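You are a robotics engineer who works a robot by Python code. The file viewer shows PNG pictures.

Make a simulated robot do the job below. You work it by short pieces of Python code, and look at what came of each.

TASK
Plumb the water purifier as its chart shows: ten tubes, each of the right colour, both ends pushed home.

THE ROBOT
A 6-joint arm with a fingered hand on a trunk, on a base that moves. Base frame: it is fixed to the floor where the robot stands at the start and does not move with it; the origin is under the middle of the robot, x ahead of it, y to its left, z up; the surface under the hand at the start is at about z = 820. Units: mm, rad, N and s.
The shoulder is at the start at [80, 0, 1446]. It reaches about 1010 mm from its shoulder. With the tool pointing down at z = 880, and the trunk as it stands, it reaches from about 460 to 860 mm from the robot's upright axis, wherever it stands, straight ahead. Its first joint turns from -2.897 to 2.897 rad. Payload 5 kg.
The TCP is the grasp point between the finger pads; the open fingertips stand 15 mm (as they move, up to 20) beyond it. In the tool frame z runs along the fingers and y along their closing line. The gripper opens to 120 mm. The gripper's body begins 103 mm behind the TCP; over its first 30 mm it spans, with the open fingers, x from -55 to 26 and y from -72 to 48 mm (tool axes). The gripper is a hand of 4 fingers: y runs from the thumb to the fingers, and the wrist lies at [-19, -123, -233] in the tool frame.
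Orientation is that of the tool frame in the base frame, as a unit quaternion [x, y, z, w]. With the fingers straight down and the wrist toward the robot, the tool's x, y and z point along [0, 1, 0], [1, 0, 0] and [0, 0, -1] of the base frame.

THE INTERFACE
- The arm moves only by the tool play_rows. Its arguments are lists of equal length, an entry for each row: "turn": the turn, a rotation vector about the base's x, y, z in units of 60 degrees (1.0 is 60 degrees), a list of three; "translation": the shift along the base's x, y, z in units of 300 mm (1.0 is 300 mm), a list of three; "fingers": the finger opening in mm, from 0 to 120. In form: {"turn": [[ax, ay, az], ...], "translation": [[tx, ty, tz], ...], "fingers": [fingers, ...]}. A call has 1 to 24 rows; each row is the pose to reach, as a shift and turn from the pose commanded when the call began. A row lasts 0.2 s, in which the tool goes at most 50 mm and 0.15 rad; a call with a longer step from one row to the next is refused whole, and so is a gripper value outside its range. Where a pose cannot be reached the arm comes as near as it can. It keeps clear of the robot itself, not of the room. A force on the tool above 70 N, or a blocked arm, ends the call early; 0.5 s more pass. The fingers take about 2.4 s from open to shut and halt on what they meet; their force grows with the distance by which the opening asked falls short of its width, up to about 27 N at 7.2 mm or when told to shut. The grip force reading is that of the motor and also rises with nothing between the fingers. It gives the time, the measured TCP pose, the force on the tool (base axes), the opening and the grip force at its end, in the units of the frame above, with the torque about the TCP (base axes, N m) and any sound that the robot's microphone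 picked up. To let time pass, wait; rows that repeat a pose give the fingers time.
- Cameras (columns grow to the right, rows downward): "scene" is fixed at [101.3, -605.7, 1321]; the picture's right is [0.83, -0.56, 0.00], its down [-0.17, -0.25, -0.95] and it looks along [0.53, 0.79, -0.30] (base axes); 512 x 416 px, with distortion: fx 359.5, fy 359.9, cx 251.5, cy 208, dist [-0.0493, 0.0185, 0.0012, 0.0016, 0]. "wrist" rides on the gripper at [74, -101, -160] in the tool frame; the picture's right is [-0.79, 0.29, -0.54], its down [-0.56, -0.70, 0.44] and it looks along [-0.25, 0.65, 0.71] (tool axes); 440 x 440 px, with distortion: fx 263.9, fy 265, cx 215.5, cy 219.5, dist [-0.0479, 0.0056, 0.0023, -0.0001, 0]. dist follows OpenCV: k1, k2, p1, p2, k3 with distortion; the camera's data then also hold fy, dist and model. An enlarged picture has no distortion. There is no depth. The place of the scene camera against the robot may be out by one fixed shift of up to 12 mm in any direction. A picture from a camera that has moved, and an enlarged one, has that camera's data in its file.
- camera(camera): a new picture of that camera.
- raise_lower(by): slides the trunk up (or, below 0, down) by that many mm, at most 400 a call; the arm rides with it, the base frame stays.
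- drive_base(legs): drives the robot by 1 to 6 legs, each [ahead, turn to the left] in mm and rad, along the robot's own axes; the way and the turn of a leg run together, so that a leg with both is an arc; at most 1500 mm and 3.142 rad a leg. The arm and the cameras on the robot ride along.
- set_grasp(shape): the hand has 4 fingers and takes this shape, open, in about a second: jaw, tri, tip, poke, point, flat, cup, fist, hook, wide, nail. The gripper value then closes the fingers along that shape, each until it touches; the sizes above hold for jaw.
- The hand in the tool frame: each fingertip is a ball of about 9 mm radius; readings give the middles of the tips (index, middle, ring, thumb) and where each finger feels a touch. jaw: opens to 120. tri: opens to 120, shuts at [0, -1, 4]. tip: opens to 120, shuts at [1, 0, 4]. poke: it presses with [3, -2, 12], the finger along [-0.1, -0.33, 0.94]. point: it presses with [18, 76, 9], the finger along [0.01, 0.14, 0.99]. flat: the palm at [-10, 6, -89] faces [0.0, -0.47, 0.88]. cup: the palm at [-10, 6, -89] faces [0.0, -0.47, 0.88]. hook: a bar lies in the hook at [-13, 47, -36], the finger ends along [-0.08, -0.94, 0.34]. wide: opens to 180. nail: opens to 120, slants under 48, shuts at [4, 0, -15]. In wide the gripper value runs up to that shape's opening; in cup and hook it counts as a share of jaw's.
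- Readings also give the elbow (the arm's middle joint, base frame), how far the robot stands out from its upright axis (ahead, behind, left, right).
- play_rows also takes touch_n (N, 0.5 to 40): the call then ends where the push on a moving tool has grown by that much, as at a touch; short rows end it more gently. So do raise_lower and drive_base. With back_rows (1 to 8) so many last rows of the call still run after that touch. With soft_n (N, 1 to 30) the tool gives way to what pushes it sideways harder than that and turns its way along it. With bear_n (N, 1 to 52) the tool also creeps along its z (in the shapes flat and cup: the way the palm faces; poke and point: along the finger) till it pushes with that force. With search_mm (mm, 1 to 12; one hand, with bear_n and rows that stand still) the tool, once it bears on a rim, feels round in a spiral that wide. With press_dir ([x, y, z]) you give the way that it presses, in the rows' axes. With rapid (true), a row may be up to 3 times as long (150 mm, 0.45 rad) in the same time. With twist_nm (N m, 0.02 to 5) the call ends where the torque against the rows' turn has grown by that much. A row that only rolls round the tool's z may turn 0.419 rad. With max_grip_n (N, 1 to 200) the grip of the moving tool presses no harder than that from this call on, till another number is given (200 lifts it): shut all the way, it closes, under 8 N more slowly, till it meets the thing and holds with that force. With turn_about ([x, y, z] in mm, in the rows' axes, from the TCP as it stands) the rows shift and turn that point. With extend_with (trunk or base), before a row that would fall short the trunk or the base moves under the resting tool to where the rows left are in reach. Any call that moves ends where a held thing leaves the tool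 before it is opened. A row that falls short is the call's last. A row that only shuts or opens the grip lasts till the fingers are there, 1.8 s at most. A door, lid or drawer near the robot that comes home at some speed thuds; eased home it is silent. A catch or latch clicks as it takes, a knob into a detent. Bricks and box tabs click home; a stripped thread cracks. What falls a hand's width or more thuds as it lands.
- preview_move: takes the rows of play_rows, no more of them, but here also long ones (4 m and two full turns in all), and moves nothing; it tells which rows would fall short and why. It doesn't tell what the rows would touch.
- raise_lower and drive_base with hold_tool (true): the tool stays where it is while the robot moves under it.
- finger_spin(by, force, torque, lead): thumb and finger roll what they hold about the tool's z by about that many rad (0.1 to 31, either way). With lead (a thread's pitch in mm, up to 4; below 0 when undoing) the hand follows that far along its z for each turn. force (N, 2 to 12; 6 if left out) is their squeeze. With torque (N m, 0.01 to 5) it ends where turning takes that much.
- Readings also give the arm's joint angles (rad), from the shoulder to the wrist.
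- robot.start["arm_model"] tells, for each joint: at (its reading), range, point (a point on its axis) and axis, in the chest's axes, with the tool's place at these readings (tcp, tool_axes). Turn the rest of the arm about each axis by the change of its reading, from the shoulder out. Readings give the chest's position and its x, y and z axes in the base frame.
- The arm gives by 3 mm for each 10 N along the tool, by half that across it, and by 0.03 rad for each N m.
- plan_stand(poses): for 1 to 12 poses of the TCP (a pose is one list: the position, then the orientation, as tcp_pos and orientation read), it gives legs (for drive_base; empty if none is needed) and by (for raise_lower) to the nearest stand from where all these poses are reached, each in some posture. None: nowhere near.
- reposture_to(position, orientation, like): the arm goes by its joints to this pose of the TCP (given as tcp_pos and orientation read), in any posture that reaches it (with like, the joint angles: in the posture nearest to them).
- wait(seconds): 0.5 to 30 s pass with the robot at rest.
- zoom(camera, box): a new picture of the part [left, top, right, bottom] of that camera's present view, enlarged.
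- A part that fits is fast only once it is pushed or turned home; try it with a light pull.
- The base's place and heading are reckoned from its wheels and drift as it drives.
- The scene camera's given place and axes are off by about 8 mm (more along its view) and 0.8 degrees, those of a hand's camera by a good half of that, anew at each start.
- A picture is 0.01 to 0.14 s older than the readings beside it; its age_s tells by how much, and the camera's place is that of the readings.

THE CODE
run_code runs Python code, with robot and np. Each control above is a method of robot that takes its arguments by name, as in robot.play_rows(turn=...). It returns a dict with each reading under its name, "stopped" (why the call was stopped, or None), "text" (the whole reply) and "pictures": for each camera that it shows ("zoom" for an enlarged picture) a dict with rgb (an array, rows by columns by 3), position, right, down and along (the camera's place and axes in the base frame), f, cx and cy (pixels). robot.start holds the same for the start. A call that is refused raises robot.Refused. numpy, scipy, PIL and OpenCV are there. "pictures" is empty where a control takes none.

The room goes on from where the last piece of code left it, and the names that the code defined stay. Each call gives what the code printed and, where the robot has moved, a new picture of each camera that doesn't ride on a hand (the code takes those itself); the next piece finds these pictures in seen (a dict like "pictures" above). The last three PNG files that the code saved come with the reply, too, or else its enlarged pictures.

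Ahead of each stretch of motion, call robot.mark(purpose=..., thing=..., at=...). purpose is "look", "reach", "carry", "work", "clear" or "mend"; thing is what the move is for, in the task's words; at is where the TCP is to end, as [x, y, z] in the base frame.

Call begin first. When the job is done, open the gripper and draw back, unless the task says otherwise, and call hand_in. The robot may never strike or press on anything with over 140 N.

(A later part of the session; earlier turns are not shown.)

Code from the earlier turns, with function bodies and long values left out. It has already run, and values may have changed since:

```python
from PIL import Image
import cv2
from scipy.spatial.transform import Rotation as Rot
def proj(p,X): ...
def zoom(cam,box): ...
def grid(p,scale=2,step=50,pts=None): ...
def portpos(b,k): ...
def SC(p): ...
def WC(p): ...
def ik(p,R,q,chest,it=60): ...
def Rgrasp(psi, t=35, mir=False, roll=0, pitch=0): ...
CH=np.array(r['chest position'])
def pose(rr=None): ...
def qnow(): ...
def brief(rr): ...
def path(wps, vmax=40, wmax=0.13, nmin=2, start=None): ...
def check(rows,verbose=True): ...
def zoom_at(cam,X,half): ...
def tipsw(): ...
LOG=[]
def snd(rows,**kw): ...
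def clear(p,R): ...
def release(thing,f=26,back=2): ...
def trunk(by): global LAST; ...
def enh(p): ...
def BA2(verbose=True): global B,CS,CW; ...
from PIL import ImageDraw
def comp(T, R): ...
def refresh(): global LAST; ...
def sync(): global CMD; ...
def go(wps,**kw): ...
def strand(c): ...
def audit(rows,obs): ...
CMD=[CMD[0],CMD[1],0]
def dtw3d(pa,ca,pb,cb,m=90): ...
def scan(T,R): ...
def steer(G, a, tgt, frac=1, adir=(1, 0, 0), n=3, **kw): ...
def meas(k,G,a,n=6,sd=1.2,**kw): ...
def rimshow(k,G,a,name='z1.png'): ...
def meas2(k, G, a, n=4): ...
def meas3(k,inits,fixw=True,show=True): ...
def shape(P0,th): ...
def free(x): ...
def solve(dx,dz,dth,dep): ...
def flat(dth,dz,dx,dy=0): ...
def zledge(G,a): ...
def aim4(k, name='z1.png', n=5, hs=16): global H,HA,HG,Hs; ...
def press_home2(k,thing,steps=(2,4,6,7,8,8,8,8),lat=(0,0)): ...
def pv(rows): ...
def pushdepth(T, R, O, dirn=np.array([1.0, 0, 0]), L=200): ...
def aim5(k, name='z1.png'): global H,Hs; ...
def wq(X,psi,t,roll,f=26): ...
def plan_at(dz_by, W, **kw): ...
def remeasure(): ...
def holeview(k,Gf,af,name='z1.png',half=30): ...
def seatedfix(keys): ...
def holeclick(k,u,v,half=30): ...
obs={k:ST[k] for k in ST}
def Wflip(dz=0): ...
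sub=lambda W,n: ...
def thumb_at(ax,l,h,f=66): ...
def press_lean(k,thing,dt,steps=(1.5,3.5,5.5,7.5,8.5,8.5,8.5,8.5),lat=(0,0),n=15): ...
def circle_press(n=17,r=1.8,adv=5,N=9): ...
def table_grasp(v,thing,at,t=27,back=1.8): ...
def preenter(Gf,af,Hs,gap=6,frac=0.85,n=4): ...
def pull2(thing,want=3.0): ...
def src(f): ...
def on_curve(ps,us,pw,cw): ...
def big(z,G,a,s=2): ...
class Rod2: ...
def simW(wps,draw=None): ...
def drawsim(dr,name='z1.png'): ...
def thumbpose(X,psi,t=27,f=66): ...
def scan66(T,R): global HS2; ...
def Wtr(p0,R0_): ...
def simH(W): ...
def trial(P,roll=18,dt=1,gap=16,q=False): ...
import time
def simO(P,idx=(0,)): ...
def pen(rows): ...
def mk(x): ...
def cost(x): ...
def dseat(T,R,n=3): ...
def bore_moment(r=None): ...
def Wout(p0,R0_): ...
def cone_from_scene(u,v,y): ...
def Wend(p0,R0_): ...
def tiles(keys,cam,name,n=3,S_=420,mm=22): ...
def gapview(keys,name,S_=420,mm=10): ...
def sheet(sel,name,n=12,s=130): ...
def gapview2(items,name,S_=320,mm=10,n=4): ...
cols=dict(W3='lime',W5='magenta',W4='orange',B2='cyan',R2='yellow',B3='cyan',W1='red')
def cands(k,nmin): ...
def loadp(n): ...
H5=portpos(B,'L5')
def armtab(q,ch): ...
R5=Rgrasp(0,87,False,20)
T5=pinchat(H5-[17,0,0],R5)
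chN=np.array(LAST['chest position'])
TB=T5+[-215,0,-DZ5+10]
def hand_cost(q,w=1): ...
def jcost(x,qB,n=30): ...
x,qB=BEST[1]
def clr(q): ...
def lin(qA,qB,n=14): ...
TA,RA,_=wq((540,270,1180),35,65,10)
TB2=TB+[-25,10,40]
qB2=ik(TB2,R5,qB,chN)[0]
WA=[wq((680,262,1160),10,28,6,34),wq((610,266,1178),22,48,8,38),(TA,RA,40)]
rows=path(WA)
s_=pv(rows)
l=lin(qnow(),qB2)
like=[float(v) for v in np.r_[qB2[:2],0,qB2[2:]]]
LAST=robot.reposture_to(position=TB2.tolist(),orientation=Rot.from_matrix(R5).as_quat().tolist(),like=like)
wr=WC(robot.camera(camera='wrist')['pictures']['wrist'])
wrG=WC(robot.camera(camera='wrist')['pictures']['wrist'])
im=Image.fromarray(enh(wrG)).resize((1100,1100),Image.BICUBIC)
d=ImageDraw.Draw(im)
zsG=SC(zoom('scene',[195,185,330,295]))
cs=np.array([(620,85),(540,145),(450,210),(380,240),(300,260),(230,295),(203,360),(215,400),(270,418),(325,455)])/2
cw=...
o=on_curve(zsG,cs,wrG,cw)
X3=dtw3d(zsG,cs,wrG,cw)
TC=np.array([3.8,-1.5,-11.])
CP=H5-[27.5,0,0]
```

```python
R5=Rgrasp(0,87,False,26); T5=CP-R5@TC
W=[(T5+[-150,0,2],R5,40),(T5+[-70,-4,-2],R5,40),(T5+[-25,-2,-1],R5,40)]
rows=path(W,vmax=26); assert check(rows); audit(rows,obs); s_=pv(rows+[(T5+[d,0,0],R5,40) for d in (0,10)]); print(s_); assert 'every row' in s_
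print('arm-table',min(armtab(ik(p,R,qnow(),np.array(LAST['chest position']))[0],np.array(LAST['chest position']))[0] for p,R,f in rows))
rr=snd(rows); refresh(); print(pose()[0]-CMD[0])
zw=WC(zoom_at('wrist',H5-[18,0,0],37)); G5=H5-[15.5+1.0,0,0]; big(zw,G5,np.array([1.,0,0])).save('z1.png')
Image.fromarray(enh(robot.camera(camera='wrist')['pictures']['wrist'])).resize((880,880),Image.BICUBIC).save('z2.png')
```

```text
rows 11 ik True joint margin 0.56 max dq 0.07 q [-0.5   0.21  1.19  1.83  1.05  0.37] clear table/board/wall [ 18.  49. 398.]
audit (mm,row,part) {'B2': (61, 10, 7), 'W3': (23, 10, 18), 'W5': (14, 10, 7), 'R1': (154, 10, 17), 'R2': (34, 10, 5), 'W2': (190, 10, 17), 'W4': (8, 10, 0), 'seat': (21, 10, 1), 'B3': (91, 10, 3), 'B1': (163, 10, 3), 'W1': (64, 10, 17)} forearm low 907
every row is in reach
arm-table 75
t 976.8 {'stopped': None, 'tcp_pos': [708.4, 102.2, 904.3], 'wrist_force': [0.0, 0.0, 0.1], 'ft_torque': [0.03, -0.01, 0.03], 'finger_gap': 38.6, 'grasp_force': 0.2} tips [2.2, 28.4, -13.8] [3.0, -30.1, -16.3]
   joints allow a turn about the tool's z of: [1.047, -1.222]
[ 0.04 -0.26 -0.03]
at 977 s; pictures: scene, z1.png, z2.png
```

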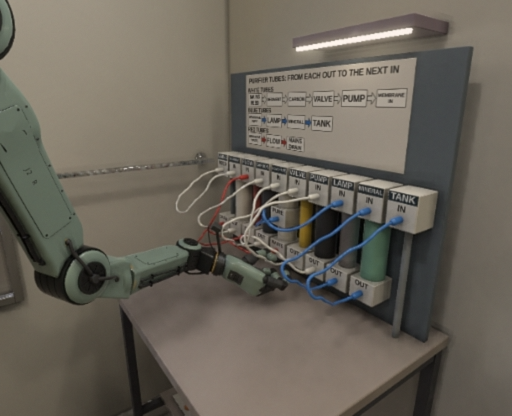

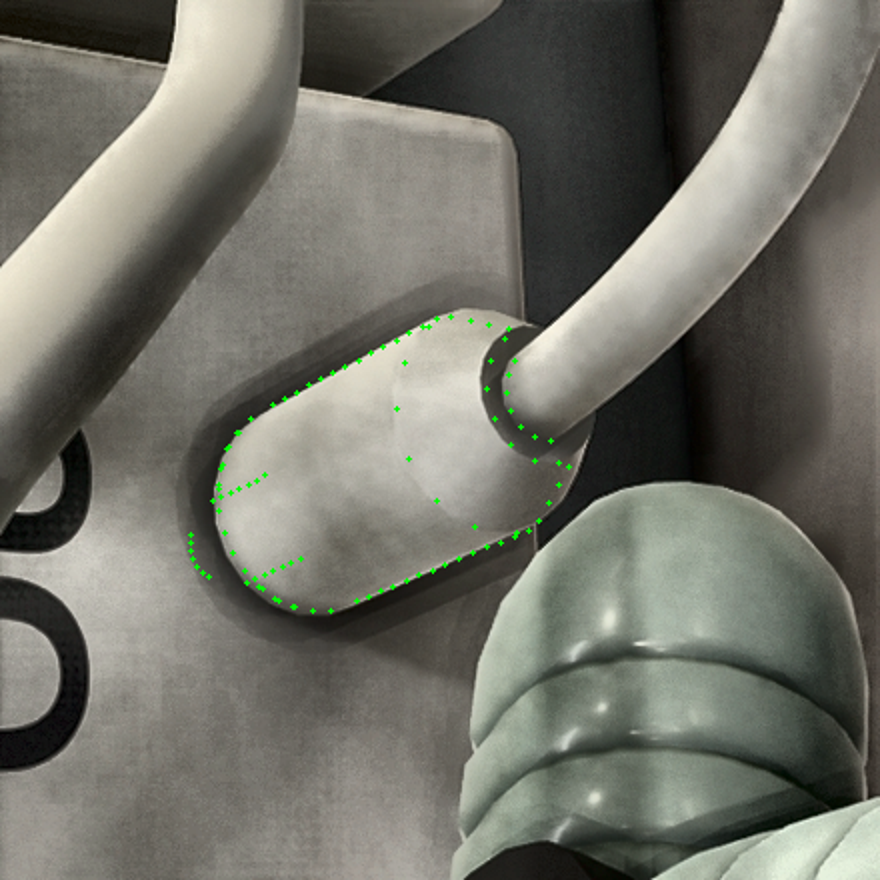

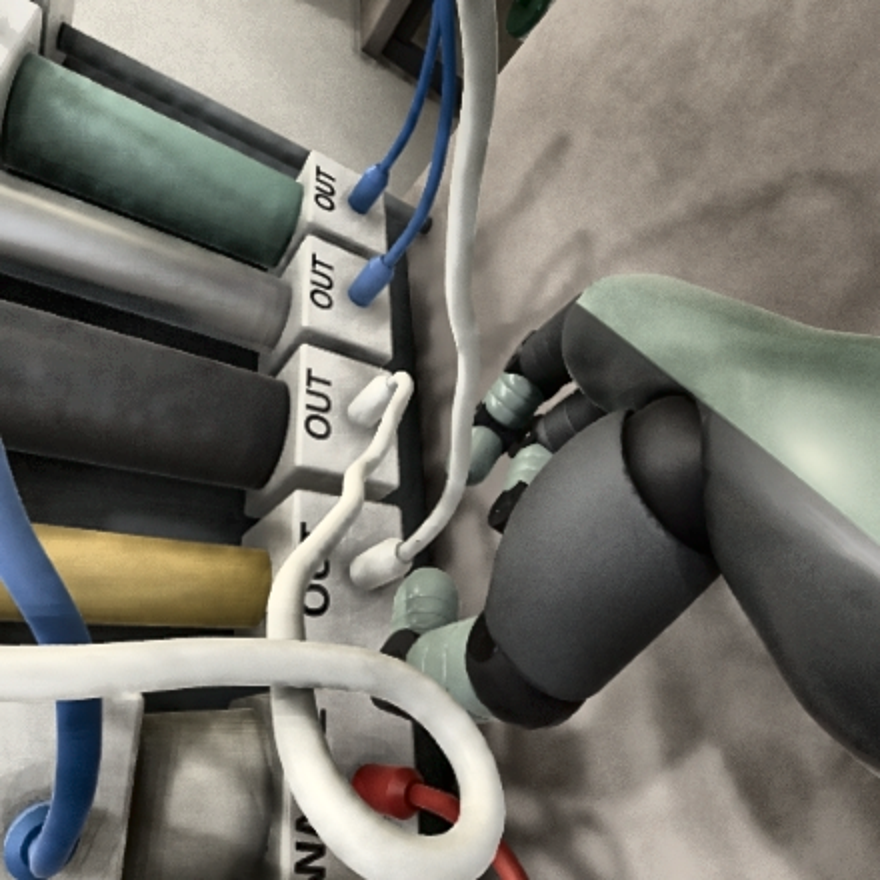

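```python
zwA=WC(zoom_at('wrist',H5-[14,0,0],37))
Tc,Rc=comp(T5+[-0.5,0,0],R5); rows=path([(Tc,Rc,24)],vmax=12); assert check(rows)
robot.mark(purpose='work',thing='white plug in VALVE OUT: press fully home',at=(T5+[2,0,0]).tolist())
rr=snd(rows); refresh()
if np.linalg.norm(rr['wrist_force'])>3: raise RuntimeError('touches something')
p_,R_=pose(); print('tips',tipsw().round(1),'mid',(p_+R_@TC)-CP)
zwB=WC(zoom_at('wrist',H5-[14,0,0],37))
rr=snd([(CMD[0],CMD[1],0)]*2,max_grip_n=8); rr=snd([(CMD[0],CMD[1],0)]*2,max_grip_n=200); refresh()
zwC=WC(zoom_at('wrist',H5-[14,0,0],37)); Image.fromarray(np.hstack([np.array(big(z,G5,np.array([1.,0,0]))) for z in (zwB,zwC)])).save('z1.png')
Hs=H5.copy(); print(bore_moment())
```

```text
rows 5 ik True joint margin 0.96 max dq 0.03 q [-0.48  0.28  1.1   1.81  1.02  0.4 ] clear table/board/wall [ 19.  25. 414.]
t 978.3 {'stopped': None, 'tcp_pos': [734.8, 104.5, 903.7], 'wrist_force': [-0.8, 0.1, 0.5], 'ft_torque': [-0.01, 0.01, -0.02], 'finger_gap': 24.2, 'grasp_force': 0.0} tips [4.1, 20.4, -15.5] [2.6, -23.4, -16.8]
   joints allow a turn about the tool's z of: [1.047, -0.873]
tips [[720.5  84.7 899.3]
 [718.9 124.6 917.2]] mid [ 0.33 -0.07 -1.05]
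t 980.2 {'stopped': None, 'tcp_pos': [734.3, 104.5, 903.7], 'wrist_force': [-1.6, 0.1, 0.6], 'ft_torque': [-0.02, 0.0, 0.0], 'finger_gap': 5.4, 'grasp_force': 8.4} tips [5.6, 11.0, -13.8] [3.2, -15.6, -15.6]
   mean force: [-0.55, -0.19, 0.04] | touch: [[5.0, 4.6, -6.8], -, -, [4.8, -10.1, -7.6]] | joints allow a turn about the tool's z of: [1.047, -0.873]
t 981.0 {'stopped': None, 'tcp_pos': [733.0, 103.9, 904.1], 'wrist_force': [-1.6, -0.6, 0.7], 'ft_torque': [0.02, 0.0, 0.04], 'finger_gap': 4.0, 'grasp_force': 27.3} tips [5.6, 11.0, -13.8] [2.1, -16.0, -16.0]
   mean force: [-1.54, -0.12, 0.12] | touch: [[5.1, 5.7, -5.4], -, -, [4.9, -10.4, -7.4]] | joints allow a turn about the tool's z of: [1.047, -0.873]
[0.02 0.03 0.06]
at 981 s; pictures: scene, z1.png
```

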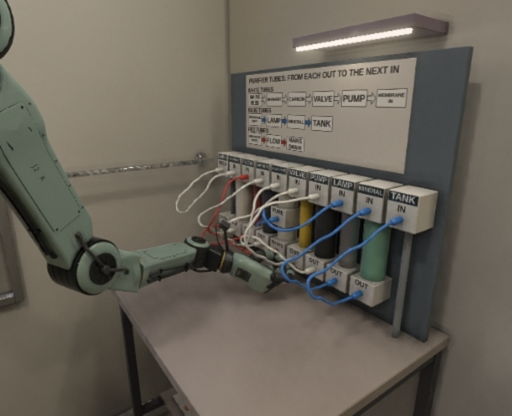

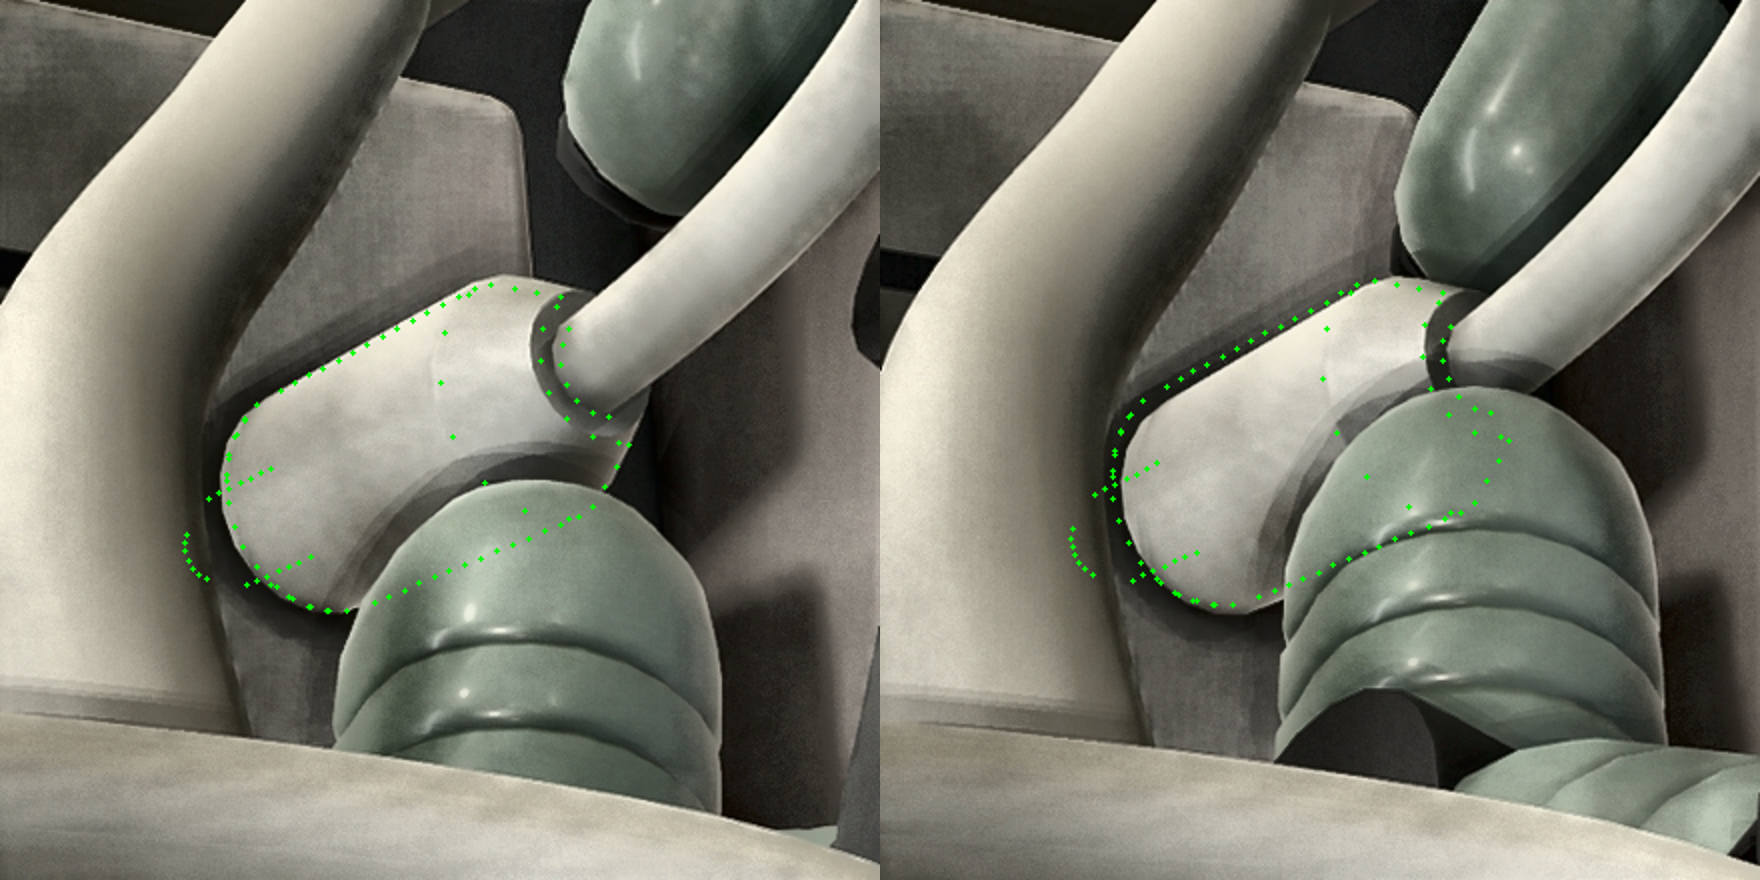

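```python
p0,R0_=CMD[0].copy(),CMD[1].copy()
rr=snd([(p0+[dx,0,0],R0_,0) for dx in (1.5,3.5,5,6,6.5,6.5,6.5)],bear_n=22,press_dir=[1,0,0]); refresh(); print(bore_moment())
zwD=WC(zoom_at('wrist',H5-[14,0,0],37))
def rect(z,S_=800,mm=30):
    # picture laid onto the block's face plane
    ys=np.linspace(mm,-mm,S_); P=H5+np.stack(np.broadcast_arrays(0,ys[None,:]-8,ys[:,None]-8),-1); uv=proj(z,P.reshape(-1,3)).reshape(S_,S_,2).astype('float32')
    return cv2.remap(enh(z),uv[...,0],uv[...,1],cv2.INTER_CUBIC)
Image.fromarray(np.hstack([np.array(big(z,G5,np.array([1.,0,0]))) for z in (zwC,zwD)])).save('z1.png')
```

```text
t 982.6 {'stopped': None, 'tcp_pos': [736.4, 104.1, 903.3], 'wrist_force': [-21.6, 1.6, -0.5], 'ft_torque': [-0.03, -0.12, 0.02], 'finger_gap': 6.6, 'grasp_force': 27.1} tips [6.3, 10.5, -14.8] [2.3, -17.0, -16.7]
   mean force: [-21.78, 2.15, 0.46] | touch: [[5.9, 4.1, -8.1], -, -, [4.6, -10.9, -6.8]] | joints allow a turn about the tool's z of: [1.047, -0.698]
[-0.02  0.01 -0.  ]
at 983 s; pictures: scene, z1.png
```

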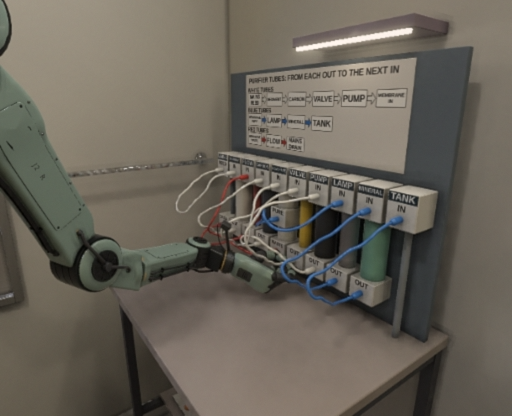

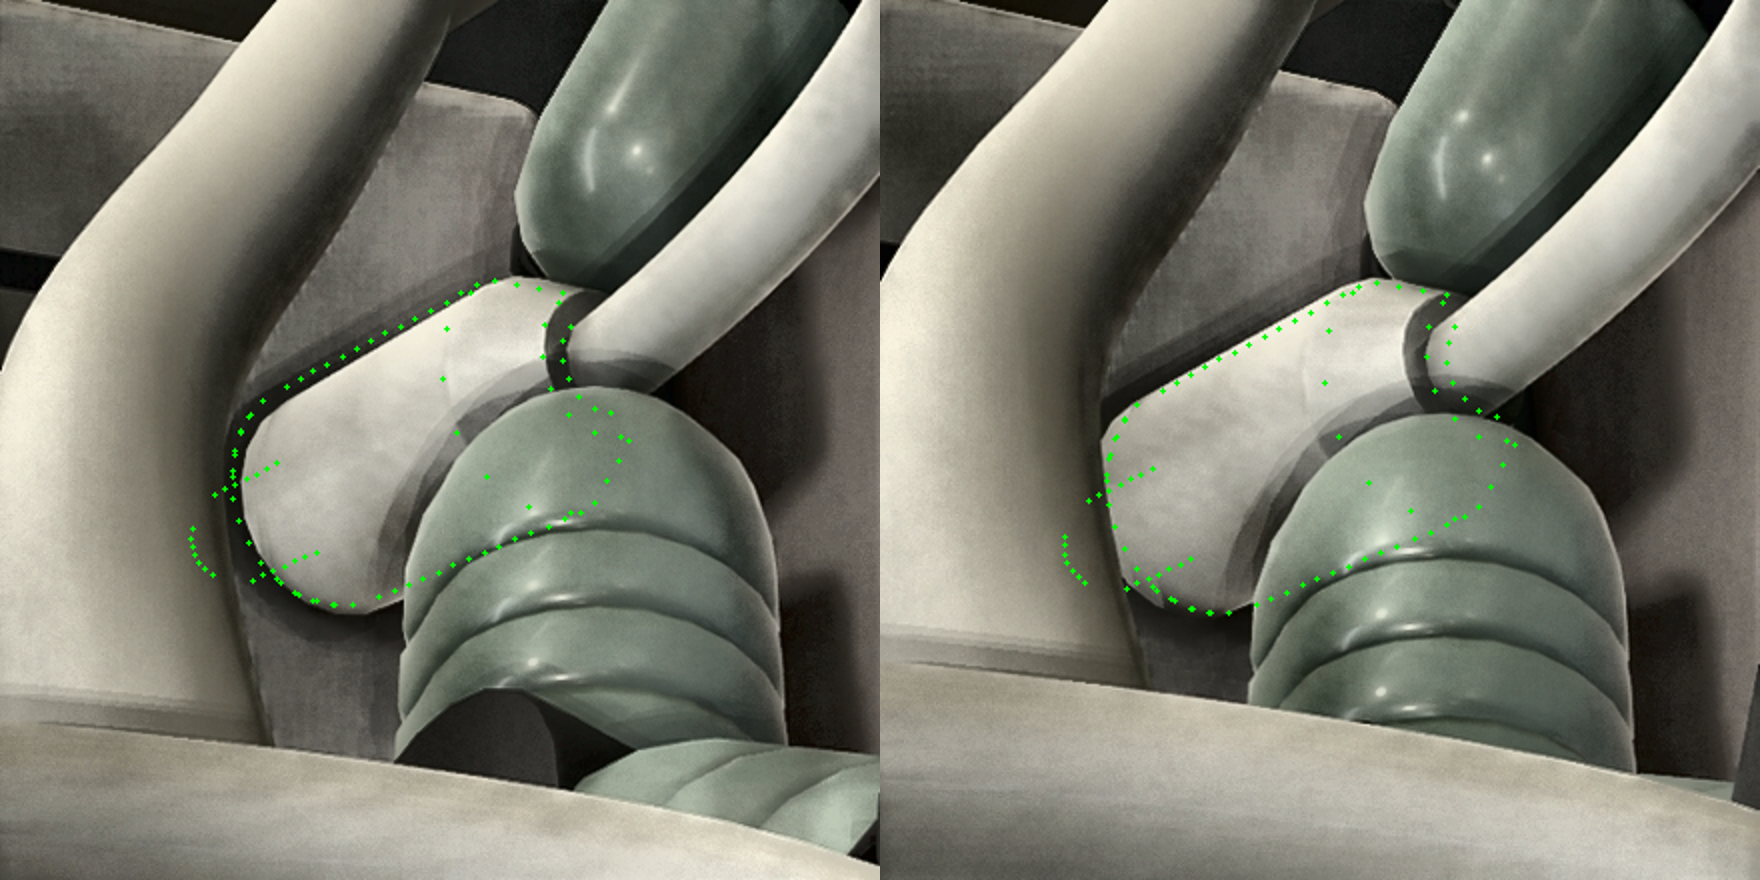

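```python
robot.mark(purpose='clear',thing='white tube at VALVE OUT',at=[510,116,946])
p0,R0=pose()
print(p0, CMD[0])
```

```text
[738.63 105.03 902.89] [736.4 104.1 903.3]
at 983 s; pictures: none, as the robot has not moved
```

```python
release('white tube at VALVE OUT',f=26)
time.sleep(0.5); sync()
print({k:LAST[k] for k in ('tcp_pos','wrist_force','finger_gap','touch','fingertips')})
zwE=zoom_at('wrist',portpos(B,'L5')-[10,0,0],37)
ims=[np.array(big(z,G5,[1,0,0],s=2)) for z in (zwB,zwE)]
Image.fromarray(np.hstack(ims)).save('z1.png')
print(zwB['position'],zwE['position'],zwB['f'],zwE['f'])
```

```text
{'tcp_pos': [739.5011806476848, 105.40559059442661, 904.2471161073361], 'wrist_force': [-2.5, -1.2, -1.7], 'finger_gap': 8.3, 'touch': [[5.4, 5.0, -11.9], None, None, [4.4, -9.7, -12.3]], 'fingertips': [[5.9, 12.2, -14.0], [-11.4, -2.6, -69.5], [-32.9, -5.1, -78.1], [2.0, -18.4, -16.1]]}
[ 582.26  159.68 1021.82] [ 583.4  158.4 1022.4] 1562.4 1562.4
at 984 s; pictures: scene, z1.png
```

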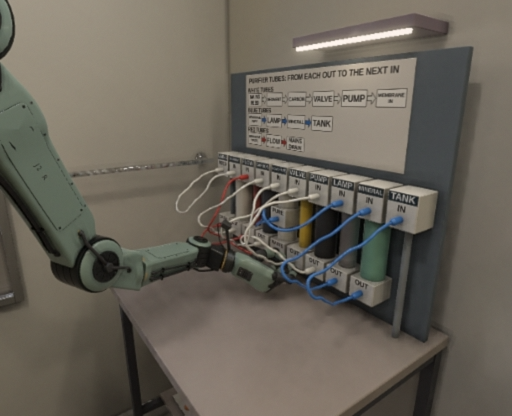

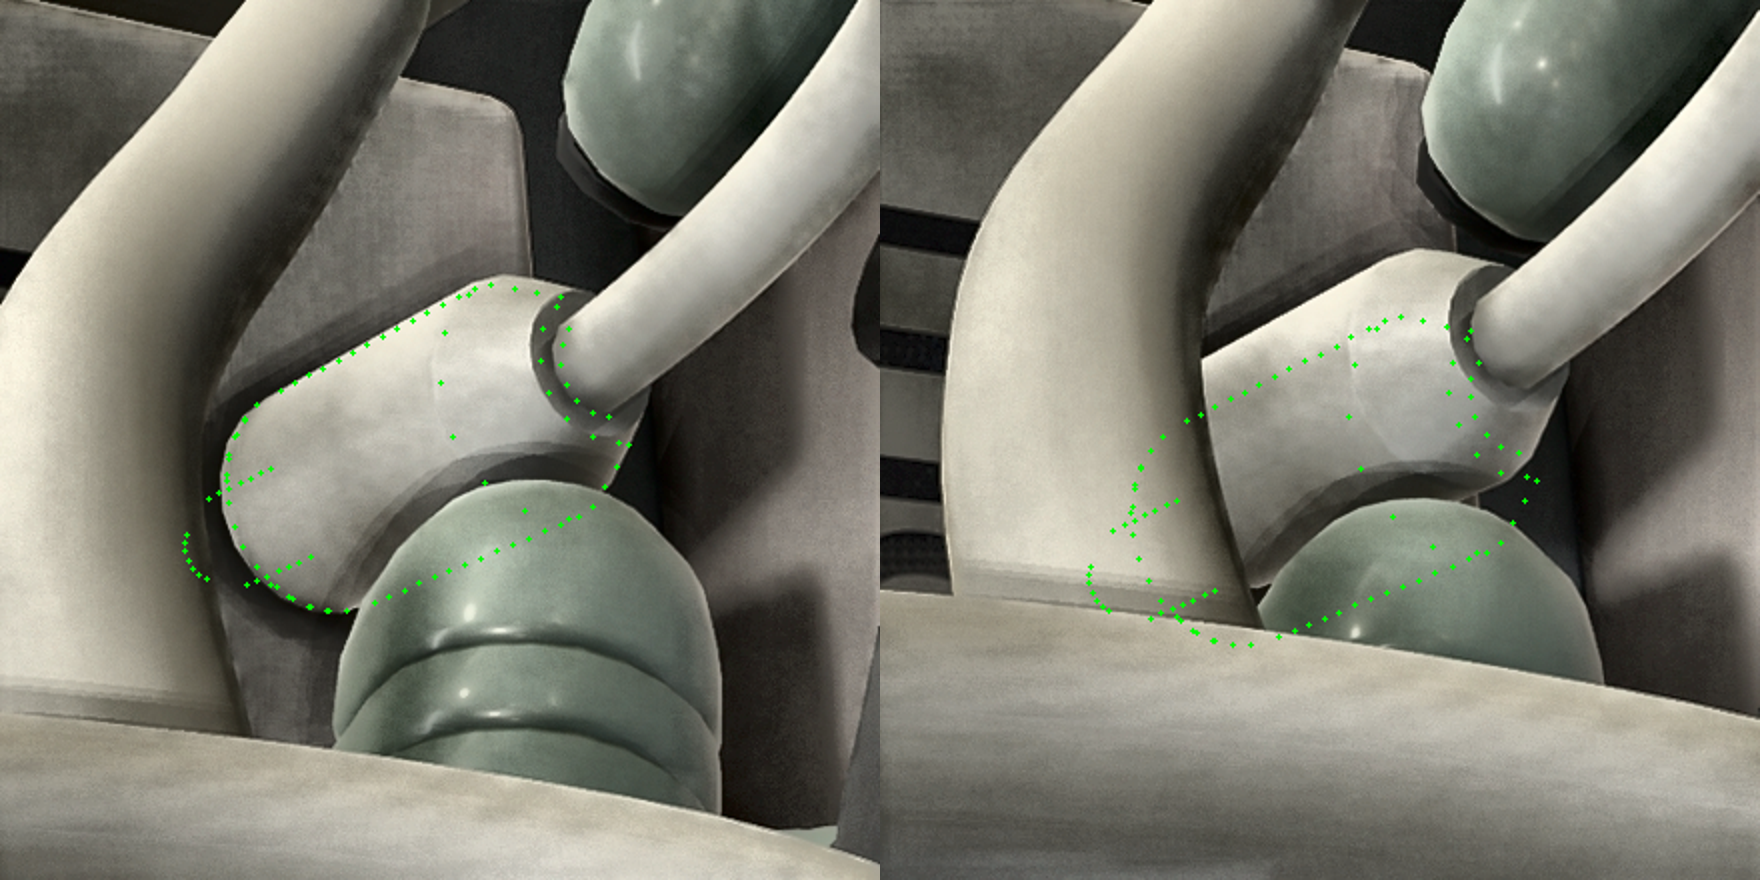

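```python
sync(); print(pose()[0], CMD)
w=robot.camera(camera='wrist')['pictures']['wrist']
zwE=zoom_at('wrist',portpos(B,'L5')-[10,0,0],37)
a=np.array(big(zwE,G5,[1,0,0],s=2)); b=np.array(Image.fromarray(enh(w)).resize((880,880),Image.BICUBIC))
Image.fromarray(np.hstack([a,b])).save('z1.png')
print(zwE['position'])
print(LOG[-1][0].get('text'))
```

```text
[739.5  105.41 904.25] [array([739.5 , 105.41, 904.25]), array([[ 0.06,  0.01,  1.  ],
       [-0.44, -0.9 ,  0.03],
       [ 0.9 , -0.44, -0.05]]), 26]
[ 583.4  158.4 1022.4]
time: 983.3
tcp_pos: [738.0, 105.4, 904.0]
orientation: [0.708, -0.153, 0.669, -0.166]
wrist_force: [-2.5, -1.2, -1.7]
ft_torque: [0.01, -0.01, 0.03]
finger_gap: 8.3
grasp_force: 0.1
shape: nail
fingertips: [[5.9, 12.2, -14.0], [-11.4, -2.6, -69.5], [-32.9, -5.1, -78.1], [2.0, -18.4, -16.1]]
touch: [[5.4, 5.0, -11.9], -, -, [4.4, -9.7, -12.3]]
joint angles: [-0.473, 0.283, 0.0, 1.089, 1.813, 1.016, 0.389]
elbow: [213.7, 69.7, 1057.0]
joints allow a turn about the tool's z of: [1.047, -0.873]
trunk travel left (down, up): [-714.0, 126.0]
robot x, y, heading: [-0.2, 0.0, -0.003]
stands out: [735.0, 296.0, 338.0, 338.0]
chest position: [0.3, -0.5, 1436.7]
chest axes: [[1.0, -0.0006, 0.0004], [0.0006, 1.0, -0.0001], [-0.0004, 0.0001, 1.0]]
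at 984 s; pictures: z1.png
```

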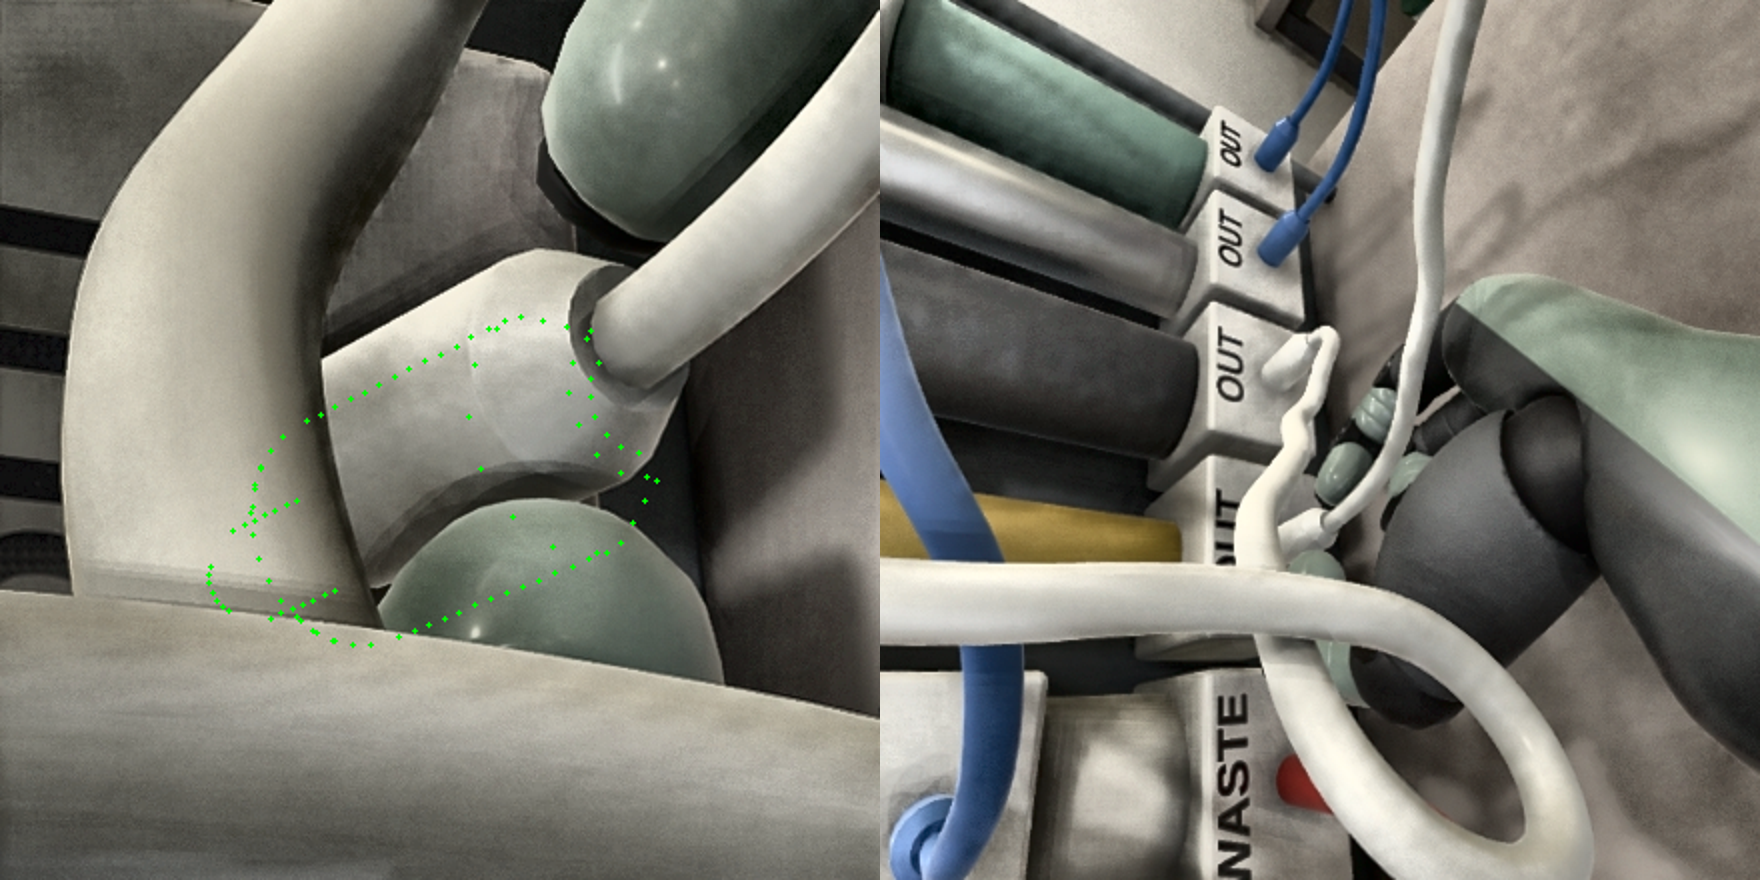

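```python
r=robot.wait(seconds=0.5); LAST=r; print(r['text']); sync()
wps=[(T5+[-25,-2,-1],R5,34),(T5+[-70,-4,-2],R5,40),(T5+[-150,0,2],R5,40),(np.array([510,116,946.]),R5,40)]
rows=path(wps); check(rows); audit(rows,obs); print(pv(rows))
print((Rot.from_matrix(R5@pose()[1].T).as_rotvec()))
```

```text
time: 984.1
tcp_pos: [739.3, 104.9, 903.0]
orientation: [0.708, -0.153, 0.669, -0.166]
wrist_force: [0.3, 0.1, -0.1]
mean force: [-0.08, -0.26, -0.01]
ft_torque: [0.01, 0.02, 0.02]
finger_gap: 27.2
grasp_force: 0.1
shape: nail
fingertips: [[4.0, 22.6, -15.0], [-10.9, -4.3, -56.0], [-33.3, -8.0, -65.9], [3.2, -24.4, -16.3]]
joint angles: [-0.473, 0.284, 0.0, 1.089, 1.813, 1.016, 0.386]
elbow: [215.5, 68.1, 1058.7]
trunk travel left (down, up): [-714.0, 126.0]
robot x, y, heading: [-0.5, 0.0, -0.003]
stands out: [738.0, 296.0, 338.0, 338.0]
chest position: [0.6, -0.6, 1436.7]
chest axes: [[1.0, 0.0001, -0.0001], [-0.0001, 1.0, 0.0], [0.0001, 0.0, 1.0]]
rows 9 ik True joint margin 0.55 max dq 0.10 q [-0.87 -0.19  1.77  1.88  1.45  0.3 ] clear table/board/wall [ 18.  33. 402.]
audit (mm,row,part) {'B2': (55, 0, 7), 'W3': (12, 0, 18), 'W5': (16, 0, 7), 'R1': (150, 0, 17), 'R2': (31, 0, 5), 'W2': (184, 0, 17), 'W4': (8, 0, 0), 'seat': (10, 0, 1), 'B3': (88, 0, 3), 'B1': (162, 0, 3), 'W1': (54, 0, 17)} forearm low 907
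every row is in reach
[ 0.   -0.   -0.01]
at 984 s; pictures: scene
```

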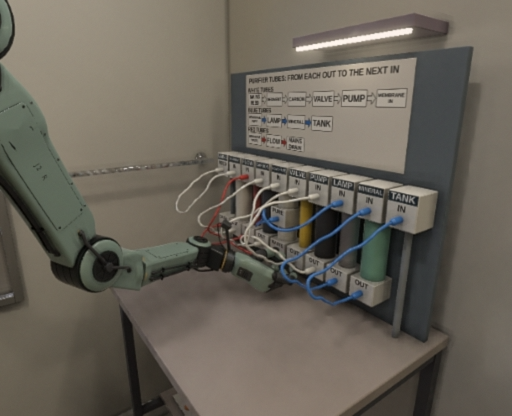

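```python
zwE=zoom_at('wrist',portpos(B,'L5')-[10,0,0],37)
ims=[np.array(big(z,G5,[1,0,0],s=2)) for z in (zwB,zwE)]
Image.fromarray(np.hstack(ims)).save('z1.png')
print(zwB['position'],zwE['position'])
```

```text
[ 582.26  159.68 1021.82] [ 583.5  158.6 1022.5]
at 984 s; pictures: z1.png
```

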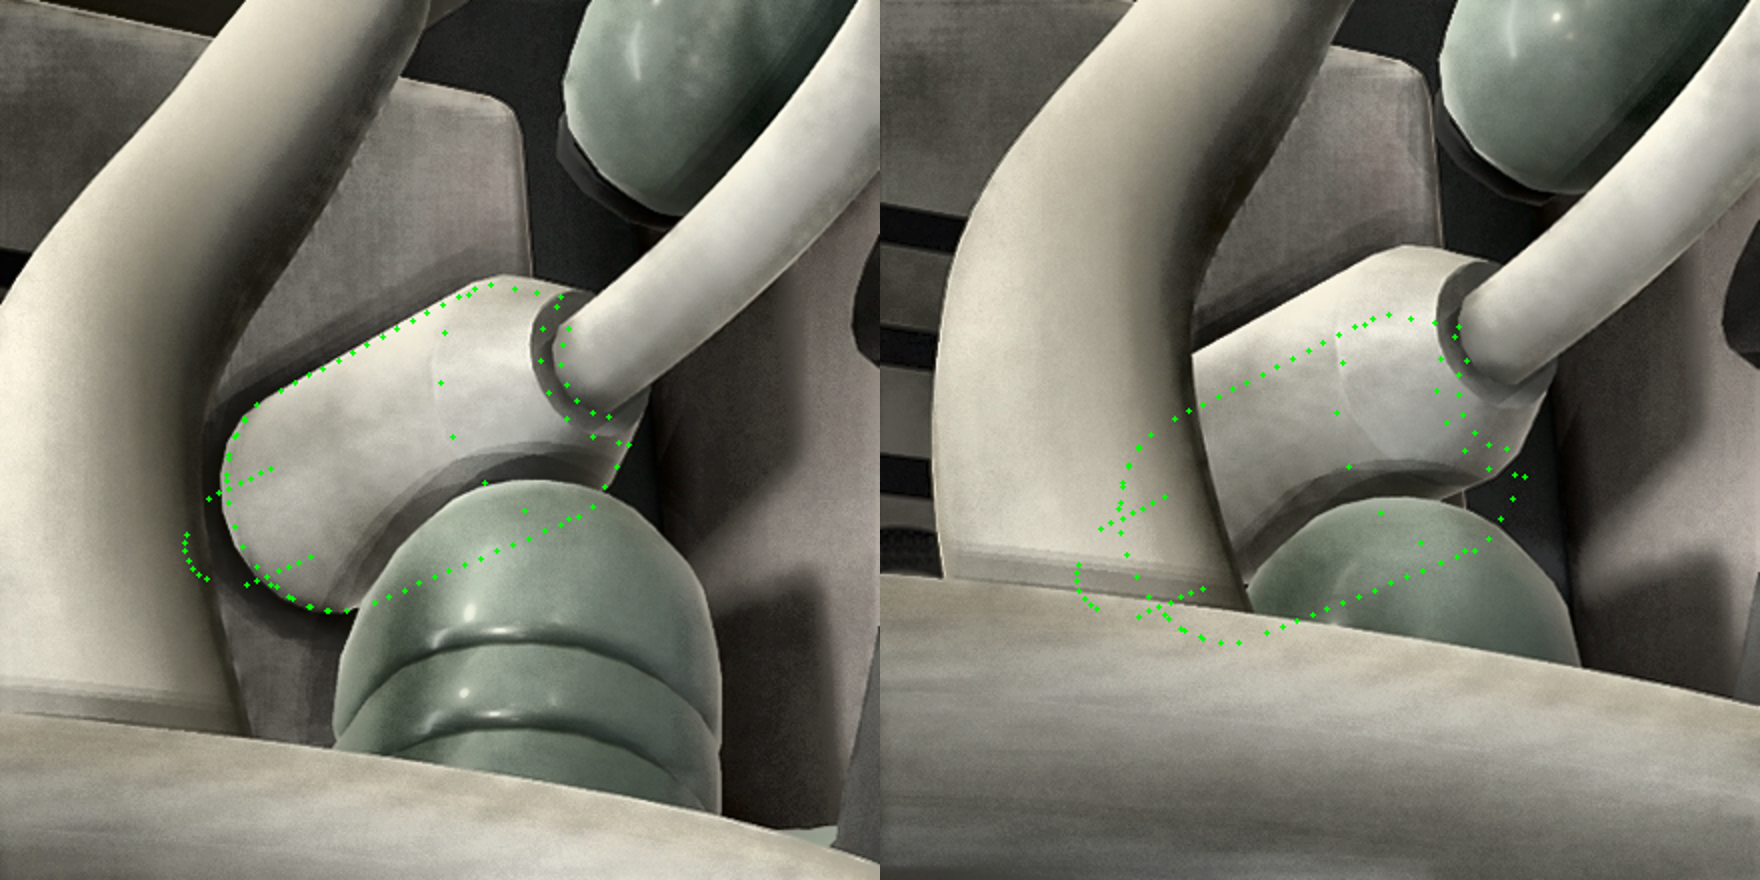

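```python
robot.mark(purpose='clear',thing='white tube at VALVE OUT',at=[510,116,946])
wps=[(T5+[-25,-2,-1],R5,34),(T5+[-70,-4,-2],R5,40),(T5+[-110,-2,0],R5,40)]
rr=go(wps,touch_n=5)
print(rr['stopped'],rr['tcp_pos'],rr['wrist_force'],rr['touch'] if 'touch' in rr else None)
w=robot.camera(camera='wrist')['pictures']['wrist']
zwF=zoom_at('wrist',portpos(B,'L5')-[10,0,0],37)
b=np.array(Image.fromarray(enh(w)).resize((880,880),Image.BICUBIC))
a=np.array(Image.fromarray(enh(zwF)).resize((880,880),Image.BICUBIC))
Image.fromarray(np.hstack([a,b])).save('z1.png')
```

```text
rows 5 ik True joint margin 0.83 max dq 0.11 q [-0.61  0.02  1.43  1.85  1.17  0.35] clear table/board/wall [ 18.  34. 415.]
t 989.1 {'stopped': None, 'tcp_pos': [622.6, 99.5, 904.6], 'wrist_force': [-0.1, -0.3, -0.5], 'ft_torque': [0.0, -0.01, 0.0], 'finger_gap': 39.6, 'grasp_force': 0.2} tips [2.5, 29.1, -14.8] [2.4, -30.6, -17.3]
   joints allow a turn about the tool's z of: [1.047, -4.538]
settled by [0.42 2.33 0.66]
pose off by [-2.3  -1.41  0.41] -> resync
None [622.6, 99.5, 904.6] [-0.1, -0.3, -0.5] None
at 989 s; pictures: scene, z1.png
```

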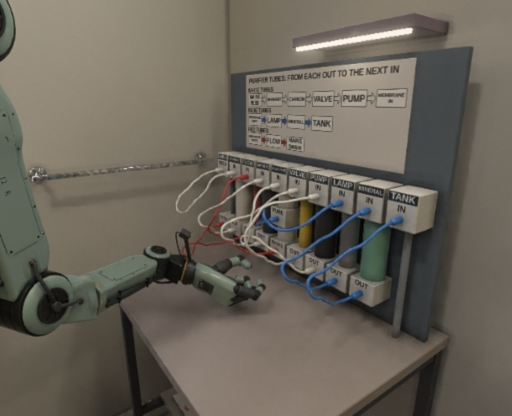

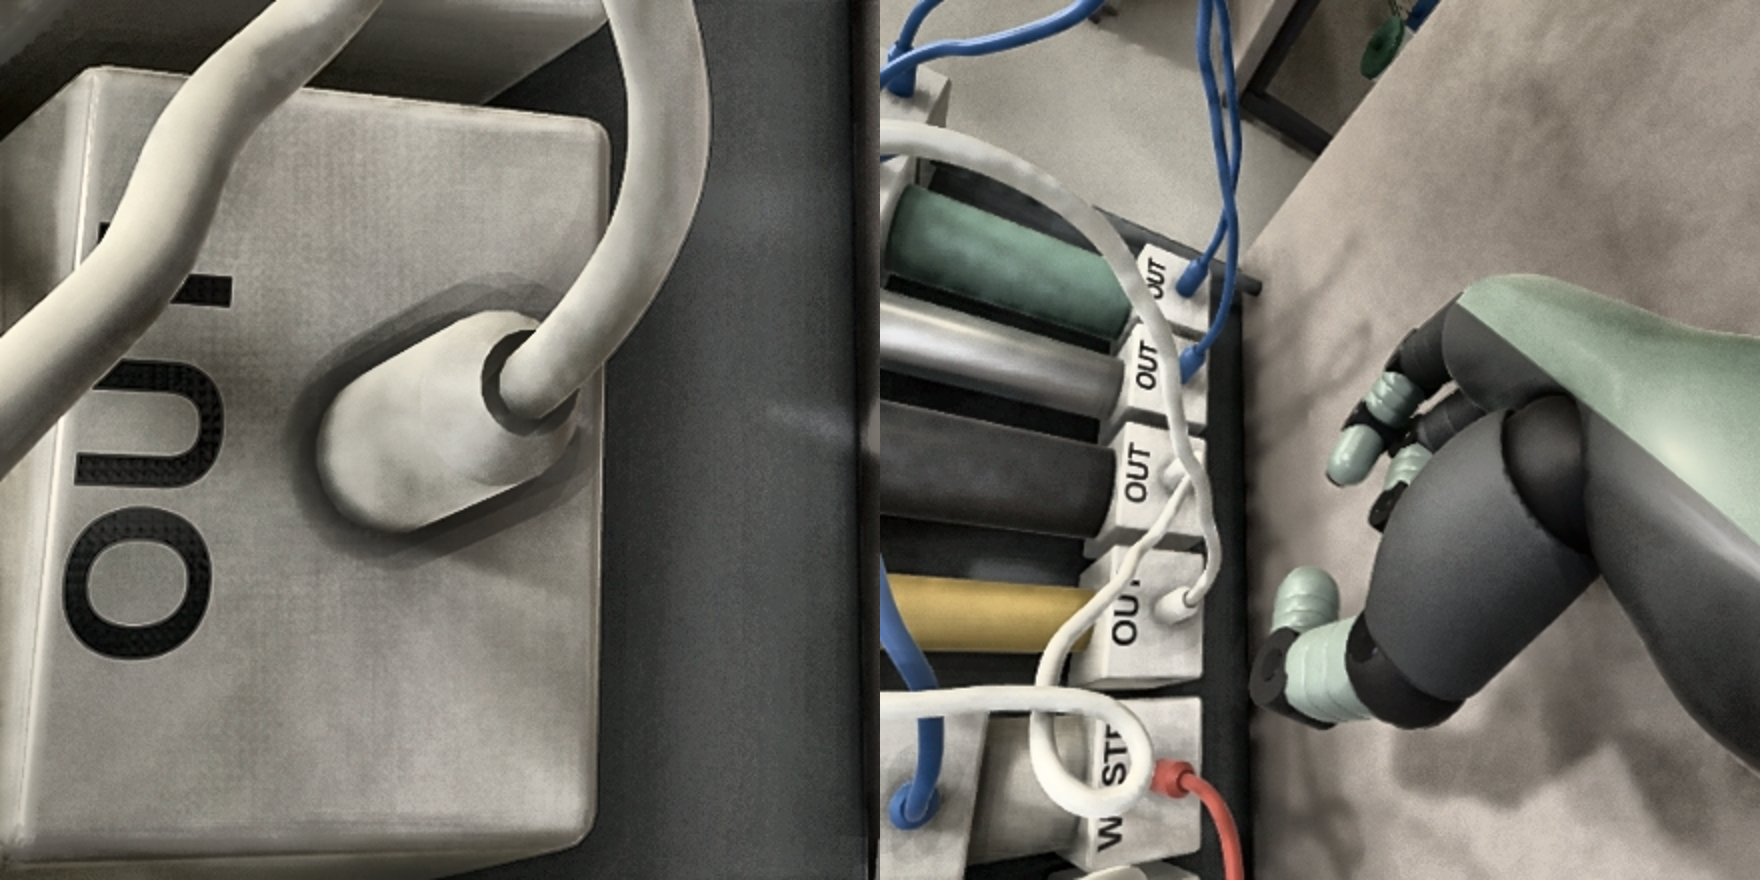

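```python
robot.mark(purpose='clear',thing='water purifier',at=[510,116,946])
wps=[(T5+[-150,0,4],R5,46),(np.array([510,116,946.]),R5,60)]
rows=path(wps); check(rows); audit(rows,obs); print(pv(rows))
rr=go(wps)
print(rr['stopped'],rr['tcp_pos'],rr['wrist_force'])
```

```text
rows 6 ik True joint margin 0.55 max dq 0.08 q [-0.87 -0.19  1.76  1.88  1.45  0.3 ] clear table/board/wall [ 21. 148. 402.]
audit (mm,row,part) {'B2': (90, 0, 5), 'W3': (49, 0, 6), 'W5': (43, 0, 5), 'R1': (205, 0, 17), 'R2': (86, 0, 5), 'W2': (246, 0, 17), 'W4': (46, 0, 0), 'seat': (115, 0, 0), 'B3': (132, 0, 3), 'B1': (187, 0, 3), 'W1': (138, 0, 16)} forearm low 908
every row is in reach
rows 6 ik True joint margin 0.55 max dq 0.08 q [-0.87 -0.19  1.76  1.88  1.45  0.3 ] clear table/board/wall [ 21. 148. 402.]
t 990.8 {'stopped': None, 'tcp_pos': [509.9, 114.7, 944.8], 'wrist_force': [-0.1, -0.5, 0.1], 'ft_torque': [-0.02, -0.01, -0.02], 'finger_gap': 59.2, 'grasp_force': 0.0} tips [-0.4, 39.2, -5.1] [-0.2, -38.8, -7.0]
   joints allow a turn about the tool's z of: [0.873, -2.094]
settled by [1.87 0.75 0.69]
None [509.9, 114.7, 944.8] [-0.1, -0.5, 0.1]
at 991 s; pictures: scene
```

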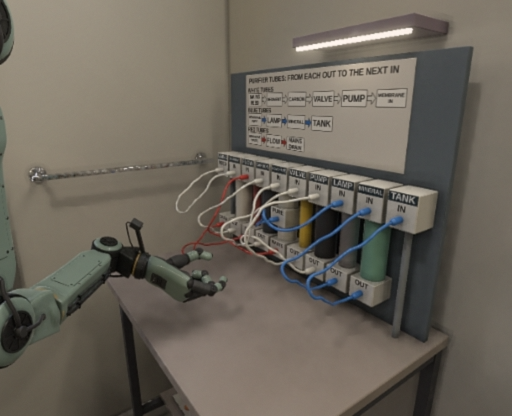

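```python
z=zoom('scene',[238,52,424,178]); Image.fromarray(enh(z)).resize((1024,832),Image.BICUBIC).save('z1.png')
za=zoom('scene',[168,140,318,275]); zb=zoom('scene',[250,160,440,320])
Image.fromarray(enh(za)).resize((1280,1040),Image.BICUBIC).save('z2.png')
Image.fromarray(enh(zb)).resize((1280,1040),Image.BICUBIC).save('z3.png')
```

```text
at 991 s; pictures: z1.png, z2.png, z3.png
```

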